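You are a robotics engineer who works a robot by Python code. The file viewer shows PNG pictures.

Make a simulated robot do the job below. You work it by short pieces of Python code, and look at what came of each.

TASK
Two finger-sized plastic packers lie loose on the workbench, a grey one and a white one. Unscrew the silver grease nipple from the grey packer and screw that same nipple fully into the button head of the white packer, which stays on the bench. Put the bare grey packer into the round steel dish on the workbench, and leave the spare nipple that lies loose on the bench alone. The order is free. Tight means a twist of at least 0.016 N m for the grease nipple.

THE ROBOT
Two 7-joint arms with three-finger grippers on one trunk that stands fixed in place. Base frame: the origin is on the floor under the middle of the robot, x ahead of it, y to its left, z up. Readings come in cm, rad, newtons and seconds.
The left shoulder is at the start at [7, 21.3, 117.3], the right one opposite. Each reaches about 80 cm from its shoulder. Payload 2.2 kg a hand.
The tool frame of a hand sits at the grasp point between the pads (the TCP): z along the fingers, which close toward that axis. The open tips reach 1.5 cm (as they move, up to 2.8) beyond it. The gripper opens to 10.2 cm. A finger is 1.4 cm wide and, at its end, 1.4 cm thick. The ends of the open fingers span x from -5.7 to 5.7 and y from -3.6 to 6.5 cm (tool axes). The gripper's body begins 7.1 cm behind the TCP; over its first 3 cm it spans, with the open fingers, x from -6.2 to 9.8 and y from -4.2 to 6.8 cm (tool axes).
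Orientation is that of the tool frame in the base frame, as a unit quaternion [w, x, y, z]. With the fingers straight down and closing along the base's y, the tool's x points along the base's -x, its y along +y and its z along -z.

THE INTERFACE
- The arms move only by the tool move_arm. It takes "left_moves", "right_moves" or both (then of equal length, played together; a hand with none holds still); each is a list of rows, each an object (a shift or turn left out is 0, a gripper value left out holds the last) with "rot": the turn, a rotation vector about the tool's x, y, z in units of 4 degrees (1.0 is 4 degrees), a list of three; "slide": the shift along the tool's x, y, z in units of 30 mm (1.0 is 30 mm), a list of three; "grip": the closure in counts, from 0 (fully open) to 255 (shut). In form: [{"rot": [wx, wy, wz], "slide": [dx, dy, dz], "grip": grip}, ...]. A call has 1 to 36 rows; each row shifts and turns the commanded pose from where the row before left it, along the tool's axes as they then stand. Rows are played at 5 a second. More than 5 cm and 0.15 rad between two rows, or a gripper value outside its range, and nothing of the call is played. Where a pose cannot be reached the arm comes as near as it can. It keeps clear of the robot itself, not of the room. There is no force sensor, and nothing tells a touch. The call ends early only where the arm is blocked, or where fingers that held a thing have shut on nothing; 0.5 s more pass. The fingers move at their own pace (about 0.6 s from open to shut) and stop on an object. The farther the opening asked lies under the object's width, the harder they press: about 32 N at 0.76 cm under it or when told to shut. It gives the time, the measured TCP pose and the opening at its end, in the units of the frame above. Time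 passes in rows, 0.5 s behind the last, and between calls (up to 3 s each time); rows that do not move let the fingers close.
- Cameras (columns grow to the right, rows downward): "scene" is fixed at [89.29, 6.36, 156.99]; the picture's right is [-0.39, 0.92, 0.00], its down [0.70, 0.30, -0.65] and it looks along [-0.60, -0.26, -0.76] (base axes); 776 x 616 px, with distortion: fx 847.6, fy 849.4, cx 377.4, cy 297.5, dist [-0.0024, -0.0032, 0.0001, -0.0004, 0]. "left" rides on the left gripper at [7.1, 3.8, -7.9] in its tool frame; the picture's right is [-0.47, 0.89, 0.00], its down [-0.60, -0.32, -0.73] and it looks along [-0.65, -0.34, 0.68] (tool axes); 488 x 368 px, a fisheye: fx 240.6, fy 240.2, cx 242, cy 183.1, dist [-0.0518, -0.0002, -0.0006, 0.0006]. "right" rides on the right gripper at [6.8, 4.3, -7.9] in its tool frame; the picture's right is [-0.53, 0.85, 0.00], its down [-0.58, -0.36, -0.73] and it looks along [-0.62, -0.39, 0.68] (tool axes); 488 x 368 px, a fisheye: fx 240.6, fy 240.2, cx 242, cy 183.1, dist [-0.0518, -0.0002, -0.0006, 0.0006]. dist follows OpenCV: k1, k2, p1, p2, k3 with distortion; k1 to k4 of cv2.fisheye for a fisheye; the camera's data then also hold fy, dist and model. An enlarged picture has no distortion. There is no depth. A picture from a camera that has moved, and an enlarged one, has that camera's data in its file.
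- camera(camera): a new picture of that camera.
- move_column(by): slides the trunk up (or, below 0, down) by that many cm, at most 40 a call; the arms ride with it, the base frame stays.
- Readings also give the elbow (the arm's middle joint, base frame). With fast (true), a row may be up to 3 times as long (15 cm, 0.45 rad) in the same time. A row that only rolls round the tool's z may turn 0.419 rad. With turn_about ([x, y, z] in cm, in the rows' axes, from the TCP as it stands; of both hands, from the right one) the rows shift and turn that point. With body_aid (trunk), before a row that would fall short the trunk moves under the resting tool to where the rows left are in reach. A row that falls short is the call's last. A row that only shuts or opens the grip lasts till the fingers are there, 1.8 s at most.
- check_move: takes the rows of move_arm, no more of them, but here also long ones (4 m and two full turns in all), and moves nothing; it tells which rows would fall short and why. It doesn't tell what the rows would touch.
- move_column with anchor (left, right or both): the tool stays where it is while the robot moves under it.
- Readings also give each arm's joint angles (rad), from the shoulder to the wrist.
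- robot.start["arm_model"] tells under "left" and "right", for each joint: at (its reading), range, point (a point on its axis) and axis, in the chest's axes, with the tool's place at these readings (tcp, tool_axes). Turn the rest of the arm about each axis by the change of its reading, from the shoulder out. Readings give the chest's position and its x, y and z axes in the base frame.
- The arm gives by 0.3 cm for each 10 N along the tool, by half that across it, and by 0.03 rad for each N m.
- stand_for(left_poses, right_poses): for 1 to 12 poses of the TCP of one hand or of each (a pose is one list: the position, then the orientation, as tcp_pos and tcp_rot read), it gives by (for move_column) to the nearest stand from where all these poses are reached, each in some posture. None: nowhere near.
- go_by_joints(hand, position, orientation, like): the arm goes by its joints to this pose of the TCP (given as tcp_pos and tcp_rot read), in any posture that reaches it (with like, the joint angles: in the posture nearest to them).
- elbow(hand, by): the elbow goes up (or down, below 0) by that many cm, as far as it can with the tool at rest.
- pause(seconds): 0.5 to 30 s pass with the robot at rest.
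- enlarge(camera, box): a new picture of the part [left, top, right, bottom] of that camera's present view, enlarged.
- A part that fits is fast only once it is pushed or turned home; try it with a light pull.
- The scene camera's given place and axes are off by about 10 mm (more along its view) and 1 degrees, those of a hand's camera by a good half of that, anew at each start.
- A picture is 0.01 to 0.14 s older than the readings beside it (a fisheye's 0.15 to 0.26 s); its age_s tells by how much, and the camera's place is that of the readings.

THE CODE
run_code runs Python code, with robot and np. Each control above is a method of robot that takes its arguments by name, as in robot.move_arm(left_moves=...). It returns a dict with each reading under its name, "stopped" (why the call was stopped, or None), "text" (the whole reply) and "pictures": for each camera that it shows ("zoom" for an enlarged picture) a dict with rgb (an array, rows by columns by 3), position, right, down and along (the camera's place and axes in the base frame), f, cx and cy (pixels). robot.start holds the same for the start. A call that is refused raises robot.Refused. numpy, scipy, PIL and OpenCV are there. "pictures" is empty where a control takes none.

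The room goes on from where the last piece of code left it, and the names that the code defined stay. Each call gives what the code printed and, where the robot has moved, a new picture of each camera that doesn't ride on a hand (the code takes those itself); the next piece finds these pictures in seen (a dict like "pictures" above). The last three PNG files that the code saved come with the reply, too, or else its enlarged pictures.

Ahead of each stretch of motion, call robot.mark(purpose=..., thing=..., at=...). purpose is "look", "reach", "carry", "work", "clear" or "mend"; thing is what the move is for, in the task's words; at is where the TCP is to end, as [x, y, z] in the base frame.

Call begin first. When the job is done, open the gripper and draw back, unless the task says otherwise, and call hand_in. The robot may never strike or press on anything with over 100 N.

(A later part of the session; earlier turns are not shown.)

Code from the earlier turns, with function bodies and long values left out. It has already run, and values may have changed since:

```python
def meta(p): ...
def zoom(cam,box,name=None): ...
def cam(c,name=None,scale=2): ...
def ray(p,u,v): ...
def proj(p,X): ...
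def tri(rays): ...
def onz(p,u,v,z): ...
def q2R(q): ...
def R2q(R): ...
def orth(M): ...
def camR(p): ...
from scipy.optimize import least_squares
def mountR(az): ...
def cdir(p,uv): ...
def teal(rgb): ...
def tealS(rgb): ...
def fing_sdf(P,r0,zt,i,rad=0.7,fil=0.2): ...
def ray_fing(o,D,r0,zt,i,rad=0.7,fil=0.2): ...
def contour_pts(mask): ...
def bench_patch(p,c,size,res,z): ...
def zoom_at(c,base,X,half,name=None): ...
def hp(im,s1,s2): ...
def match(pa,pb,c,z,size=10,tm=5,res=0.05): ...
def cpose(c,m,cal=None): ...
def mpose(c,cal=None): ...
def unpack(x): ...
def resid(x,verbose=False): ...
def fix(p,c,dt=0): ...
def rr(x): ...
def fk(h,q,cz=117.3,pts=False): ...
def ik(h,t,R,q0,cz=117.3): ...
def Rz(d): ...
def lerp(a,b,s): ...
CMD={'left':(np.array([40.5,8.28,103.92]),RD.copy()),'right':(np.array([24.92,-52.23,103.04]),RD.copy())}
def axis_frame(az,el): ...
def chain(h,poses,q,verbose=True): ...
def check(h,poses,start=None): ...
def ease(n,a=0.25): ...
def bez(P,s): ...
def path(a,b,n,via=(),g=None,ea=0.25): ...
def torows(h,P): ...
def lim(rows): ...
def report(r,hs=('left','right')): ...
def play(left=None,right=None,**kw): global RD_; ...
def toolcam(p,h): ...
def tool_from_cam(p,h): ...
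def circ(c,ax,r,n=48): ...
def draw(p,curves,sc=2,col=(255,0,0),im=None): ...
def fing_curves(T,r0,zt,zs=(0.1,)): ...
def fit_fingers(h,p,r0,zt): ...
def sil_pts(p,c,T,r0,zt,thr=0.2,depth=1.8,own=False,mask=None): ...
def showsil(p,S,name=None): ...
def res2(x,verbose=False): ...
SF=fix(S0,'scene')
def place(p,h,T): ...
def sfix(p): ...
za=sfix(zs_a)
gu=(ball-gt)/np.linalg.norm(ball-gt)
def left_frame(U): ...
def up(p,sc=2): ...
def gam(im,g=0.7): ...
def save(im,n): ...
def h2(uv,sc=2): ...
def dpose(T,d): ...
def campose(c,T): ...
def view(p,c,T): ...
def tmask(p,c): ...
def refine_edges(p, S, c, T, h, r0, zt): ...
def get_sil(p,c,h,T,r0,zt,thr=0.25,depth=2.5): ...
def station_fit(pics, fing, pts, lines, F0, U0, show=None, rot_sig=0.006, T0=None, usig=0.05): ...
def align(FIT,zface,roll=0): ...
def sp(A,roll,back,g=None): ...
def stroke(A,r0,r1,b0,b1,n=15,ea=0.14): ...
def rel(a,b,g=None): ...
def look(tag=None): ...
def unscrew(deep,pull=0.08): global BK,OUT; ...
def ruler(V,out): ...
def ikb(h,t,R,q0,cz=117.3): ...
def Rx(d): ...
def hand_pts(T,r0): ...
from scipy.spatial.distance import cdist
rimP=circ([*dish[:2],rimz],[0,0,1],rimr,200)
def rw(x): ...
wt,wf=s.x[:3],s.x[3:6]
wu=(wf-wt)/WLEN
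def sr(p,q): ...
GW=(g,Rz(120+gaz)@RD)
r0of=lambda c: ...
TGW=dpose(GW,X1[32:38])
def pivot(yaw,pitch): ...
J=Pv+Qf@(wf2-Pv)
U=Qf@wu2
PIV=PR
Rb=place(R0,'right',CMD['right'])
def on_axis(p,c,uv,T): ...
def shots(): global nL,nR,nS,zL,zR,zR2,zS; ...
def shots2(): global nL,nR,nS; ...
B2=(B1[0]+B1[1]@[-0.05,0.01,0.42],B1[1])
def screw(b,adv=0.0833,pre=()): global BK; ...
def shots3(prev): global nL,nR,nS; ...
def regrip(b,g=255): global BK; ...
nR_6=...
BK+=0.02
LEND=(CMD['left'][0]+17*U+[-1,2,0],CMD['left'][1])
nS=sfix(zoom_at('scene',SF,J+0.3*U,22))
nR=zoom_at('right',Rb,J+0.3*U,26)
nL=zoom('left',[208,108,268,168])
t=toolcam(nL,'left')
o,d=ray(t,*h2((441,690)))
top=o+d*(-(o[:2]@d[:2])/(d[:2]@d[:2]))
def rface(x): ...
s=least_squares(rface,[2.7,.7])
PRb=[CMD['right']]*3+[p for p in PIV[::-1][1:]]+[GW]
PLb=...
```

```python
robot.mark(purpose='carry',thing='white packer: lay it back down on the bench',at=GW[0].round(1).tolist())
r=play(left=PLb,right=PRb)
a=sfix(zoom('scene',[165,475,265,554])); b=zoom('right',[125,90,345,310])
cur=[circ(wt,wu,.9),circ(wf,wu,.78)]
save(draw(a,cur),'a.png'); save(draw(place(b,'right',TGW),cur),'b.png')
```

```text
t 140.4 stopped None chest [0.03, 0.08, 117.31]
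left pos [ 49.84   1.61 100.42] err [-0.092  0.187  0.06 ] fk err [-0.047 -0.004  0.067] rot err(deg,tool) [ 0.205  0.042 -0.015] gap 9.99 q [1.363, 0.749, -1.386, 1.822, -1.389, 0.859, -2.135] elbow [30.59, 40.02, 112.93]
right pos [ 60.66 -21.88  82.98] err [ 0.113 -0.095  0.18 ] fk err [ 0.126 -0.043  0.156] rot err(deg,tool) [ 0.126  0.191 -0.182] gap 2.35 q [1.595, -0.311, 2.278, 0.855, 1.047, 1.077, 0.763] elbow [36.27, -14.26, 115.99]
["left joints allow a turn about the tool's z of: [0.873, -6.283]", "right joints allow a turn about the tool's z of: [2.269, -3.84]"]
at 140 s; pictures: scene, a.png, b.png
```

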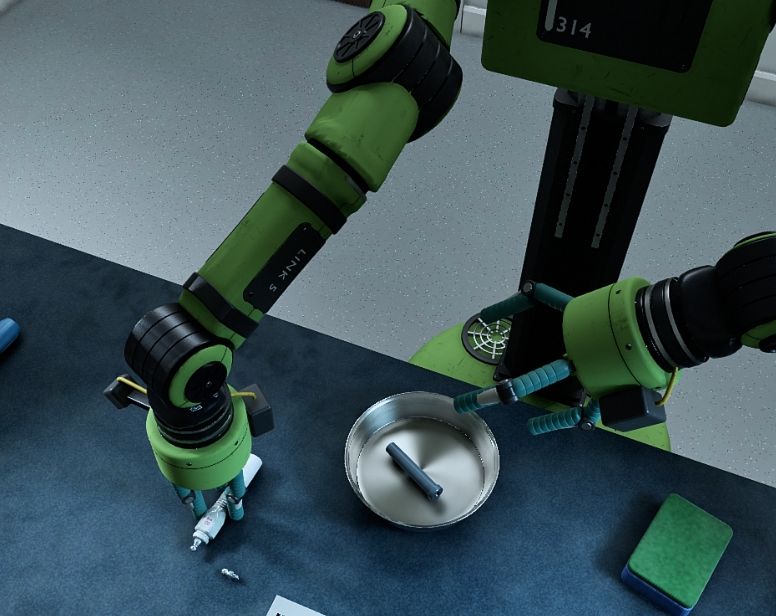

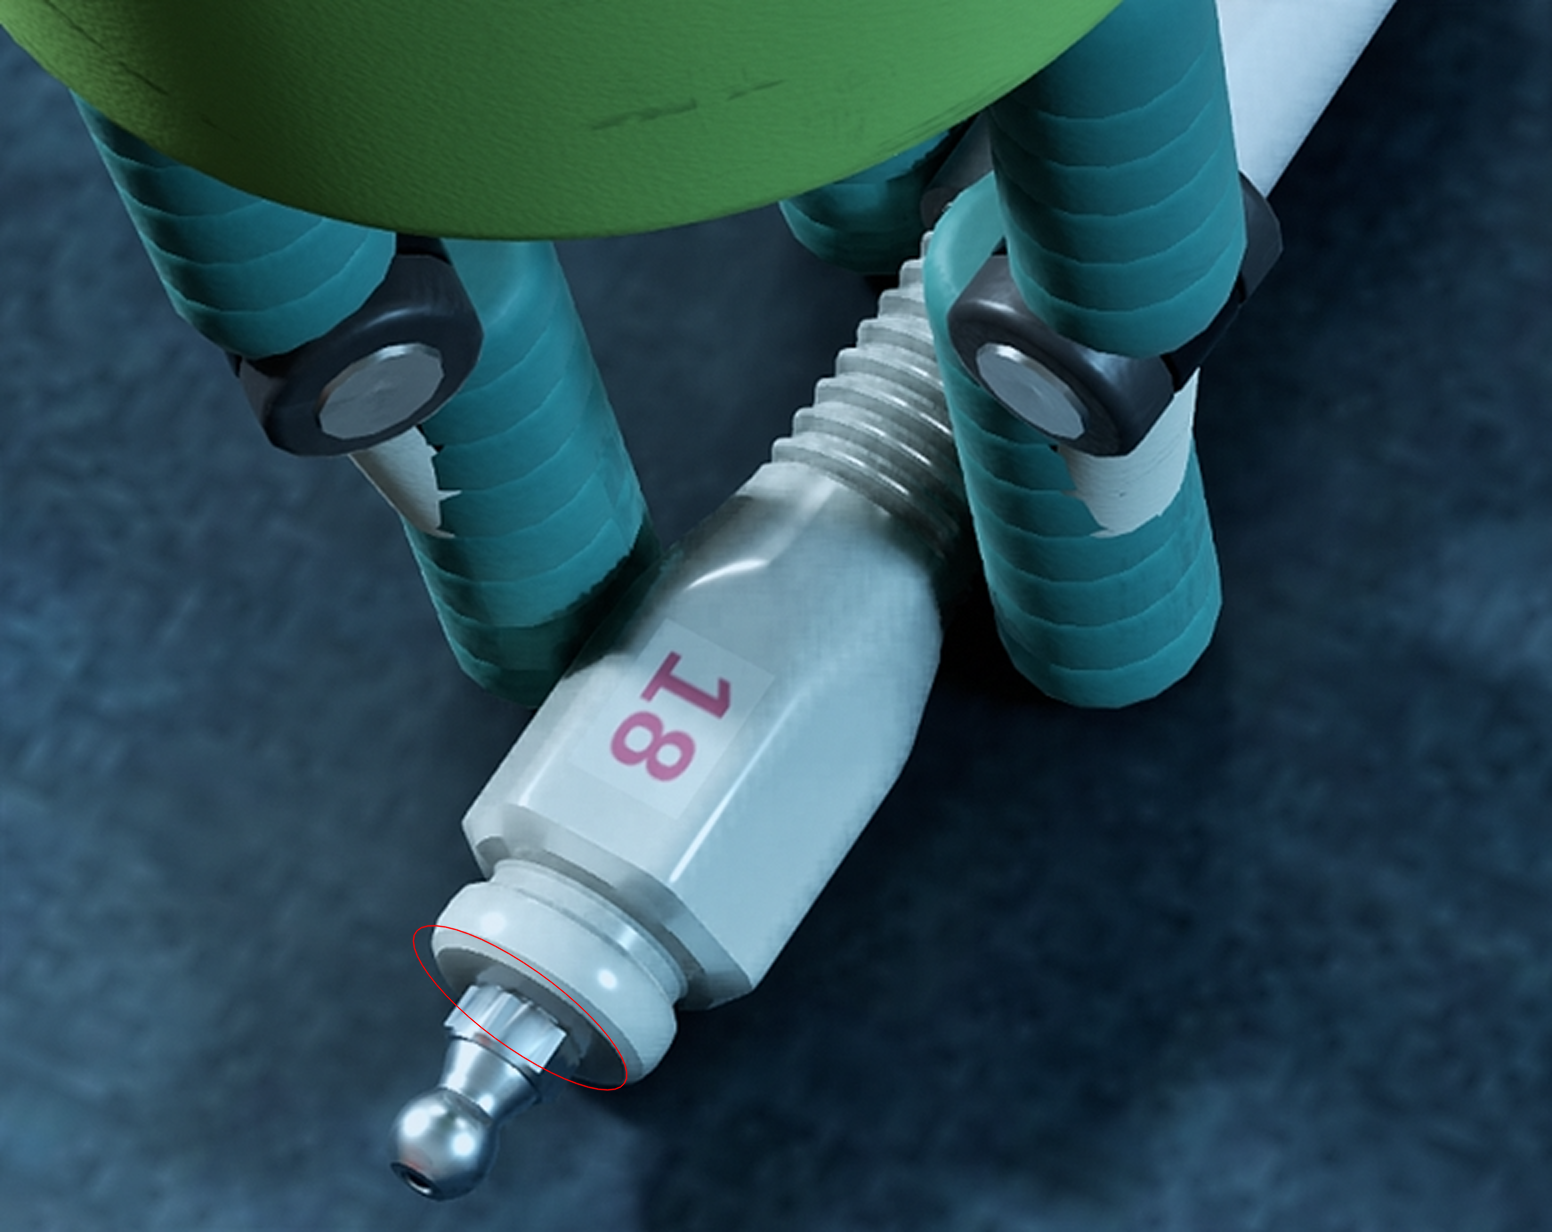

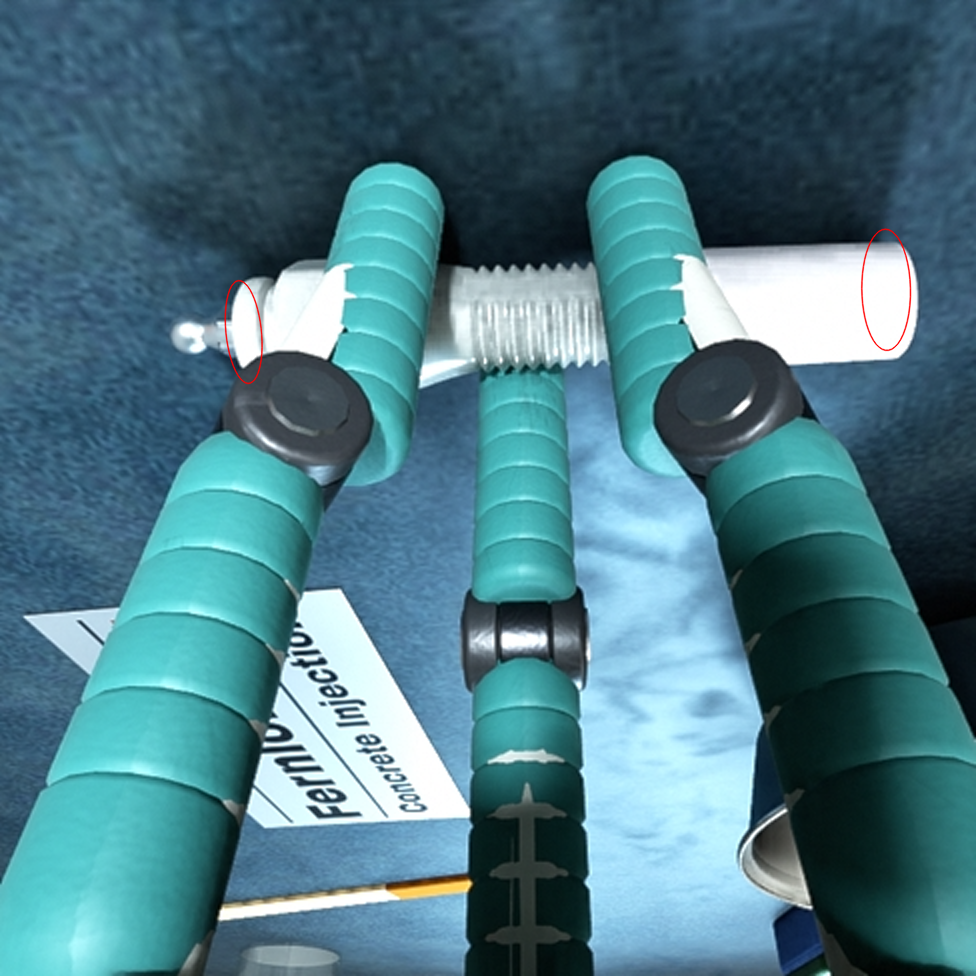

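```python
REND=(GW[0]+[-6,-9,16],GW[1])
P=[(*GW,160)]+[(p[0],p[1],np.interp(j,[2,10],[160,0])) for j,p in enumerate(path(GW,REND,12,via=[GW[0]+[0,0,6],GW[0]+[0,0,11]],ea=0.3))]
c=robot.check_move(right_moves=torows('right',P))['text']; print(c); assert c.startswith('every')
robot.mark(purpose='clear',thing='white packer',at=REND[0].round(1).tolist())
r=play(right=P)
a=zoom('scene',[140,440,290,590],'a.png'); b=sfix(zoom('scene',[172,515,228,559],'b.png')); c=zoom('scene',[325,380,520,535],'c.png')
```

```text
every row is in reach
t 144.0 stopped None chest [0.06, 0.09, 117.28]
right pos [ 54.61 -30.8   98.96] err [ 0.063 -0.015  0.16 ] fk err [-0.018  0.038  0.21 ] rot err(deg,tool) [ 0.126  0.191 -0.182] gap 9.97 q [2.033, -0.332, 2.243, 1.374, 1.007, 1.208, 0.377] elbow [34.06, -13.8, 128.58]
["right joints allow a turn about the tool's z of: [1.571, -3.491]"]
at 144 s; pictures: scene, a.png, b.png, c.png
```

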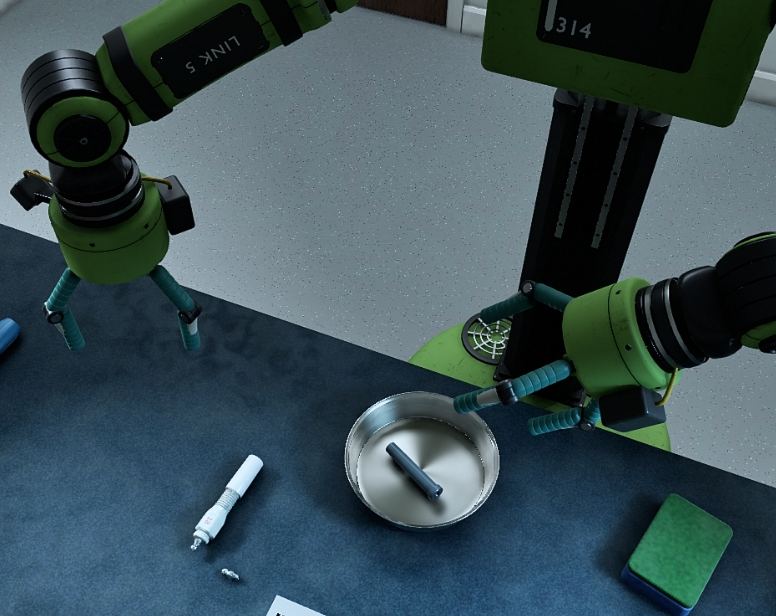

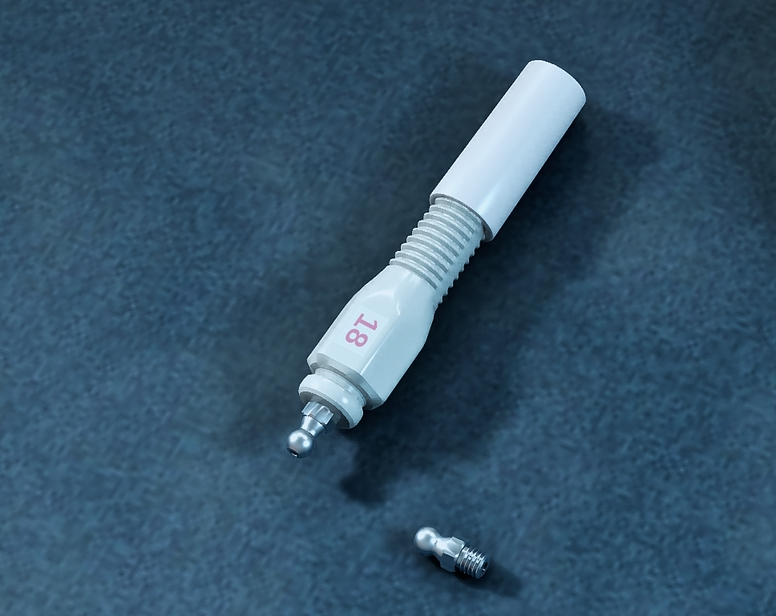

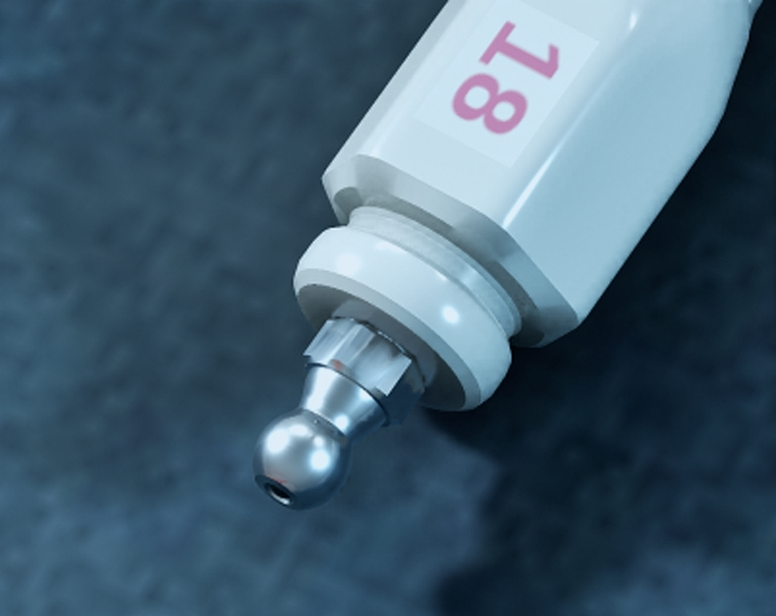

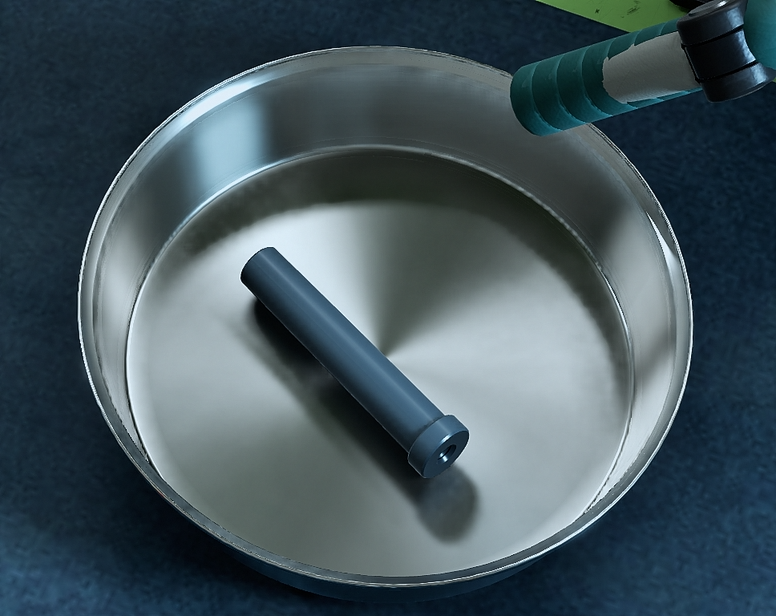

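```python
fc=onz(b,385,346,80.88); bc=onz(b,300.5,461,80.895); tp=onz(b,277,493,80.9)
print('ball centre from face',np.linalg.norm(bc-fc),'(0.91 seated in grey); top',np.linalg.norm(tp-fc),'(1.175)')
```

```text
ball centre from face 0.94456921646591 (0.91 seated in grey); top 1.2052851936792135 (1.175)
at 144 s; pictures: none, as the robot has not moved
```

```python
def crop(p,x0,y0,n):
    q=dict(p); q['rgb']=p['rgb'][y0:y0+n,x0:x0+n]; q['cx']=p['cx']-x0; q['cy']=p['cy']-y0; return q
cw=crop(b,225,205,320); cg=crop(za,80,120,240)
wtn=onz(sfix(a),557.5,86,80.72); un_=(bc-wtn)/np.linalg.norm(bc-wtn)
save(draw(cw,[circ(bc-.91*un_,un_,.69),circ(bc,bc-SF['position'],.325),circ(bc+.265*un_,un_,.19),circ(bc-.91*un_,un_,.35)],sc=3),'a.png')
save(up(cw,3),'b.png')
gb=onz(za,143,302,80.735)
save(draw(cg,[circ(gb-.91*gu,gu,.75),circ(gb,gb-SF['position'],.325),circ(gb+.265*gu,gu,.19),circ(gb-.91*gu,gu,.35)],sc=4),'c.png')
```

```text
at 144 s; pictures: a.png, b.png, c.png
```

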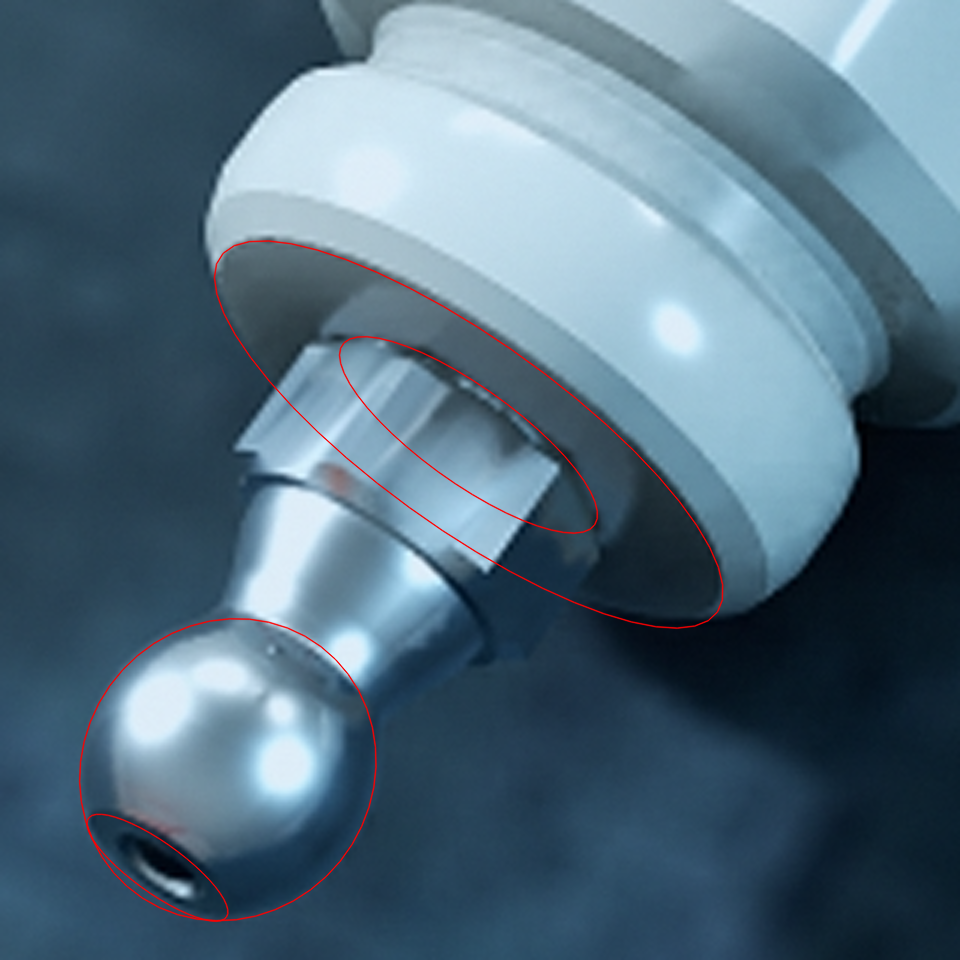

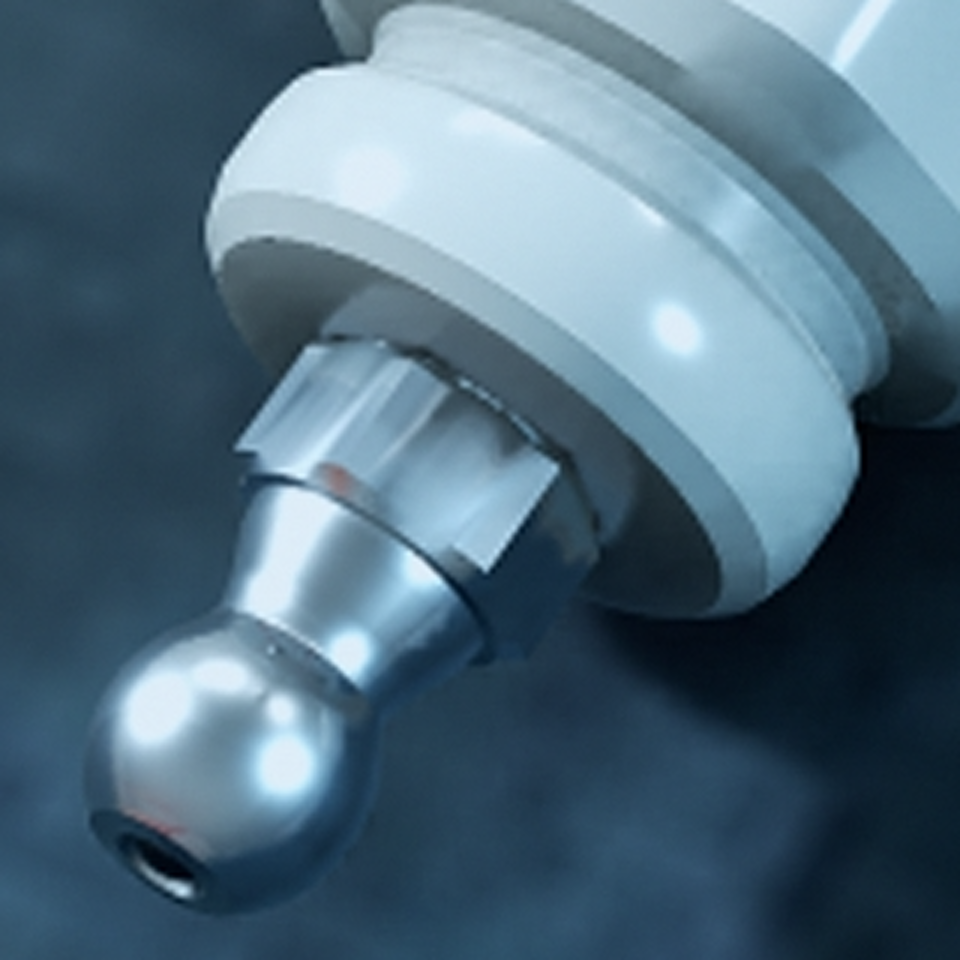

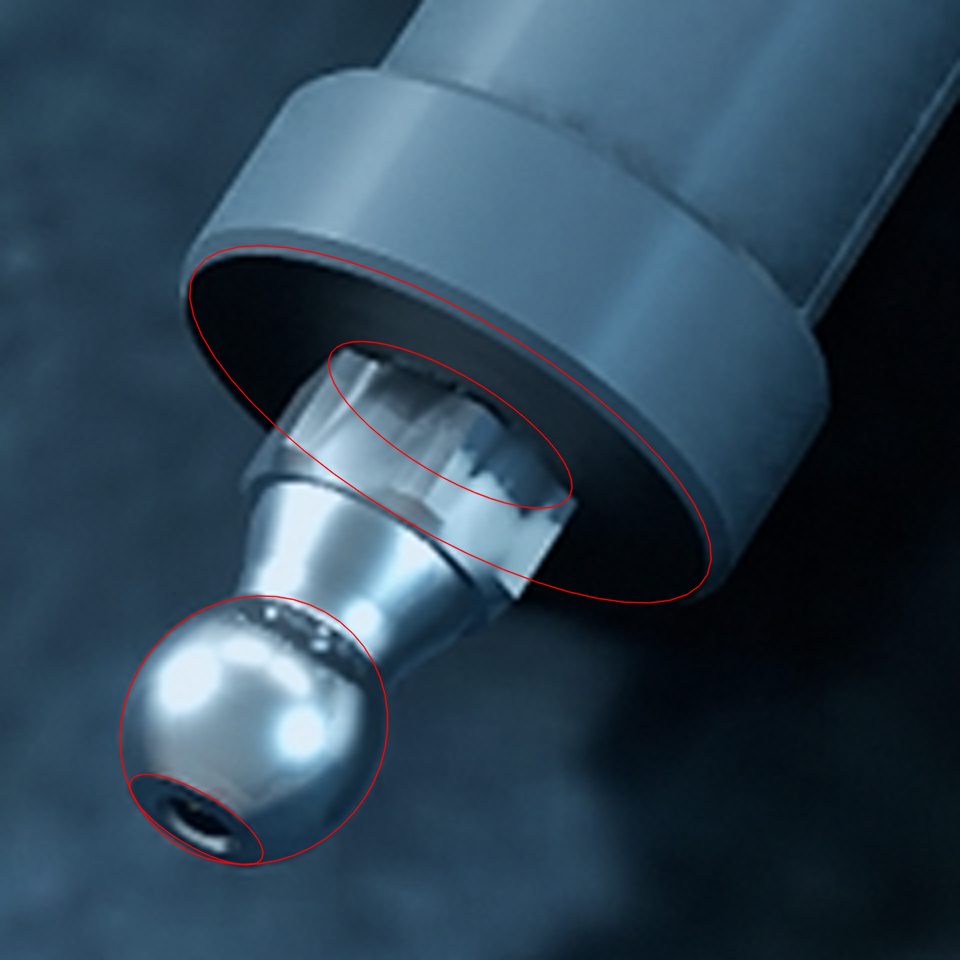

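Request:
hand_in()

```text
Handed in.
```

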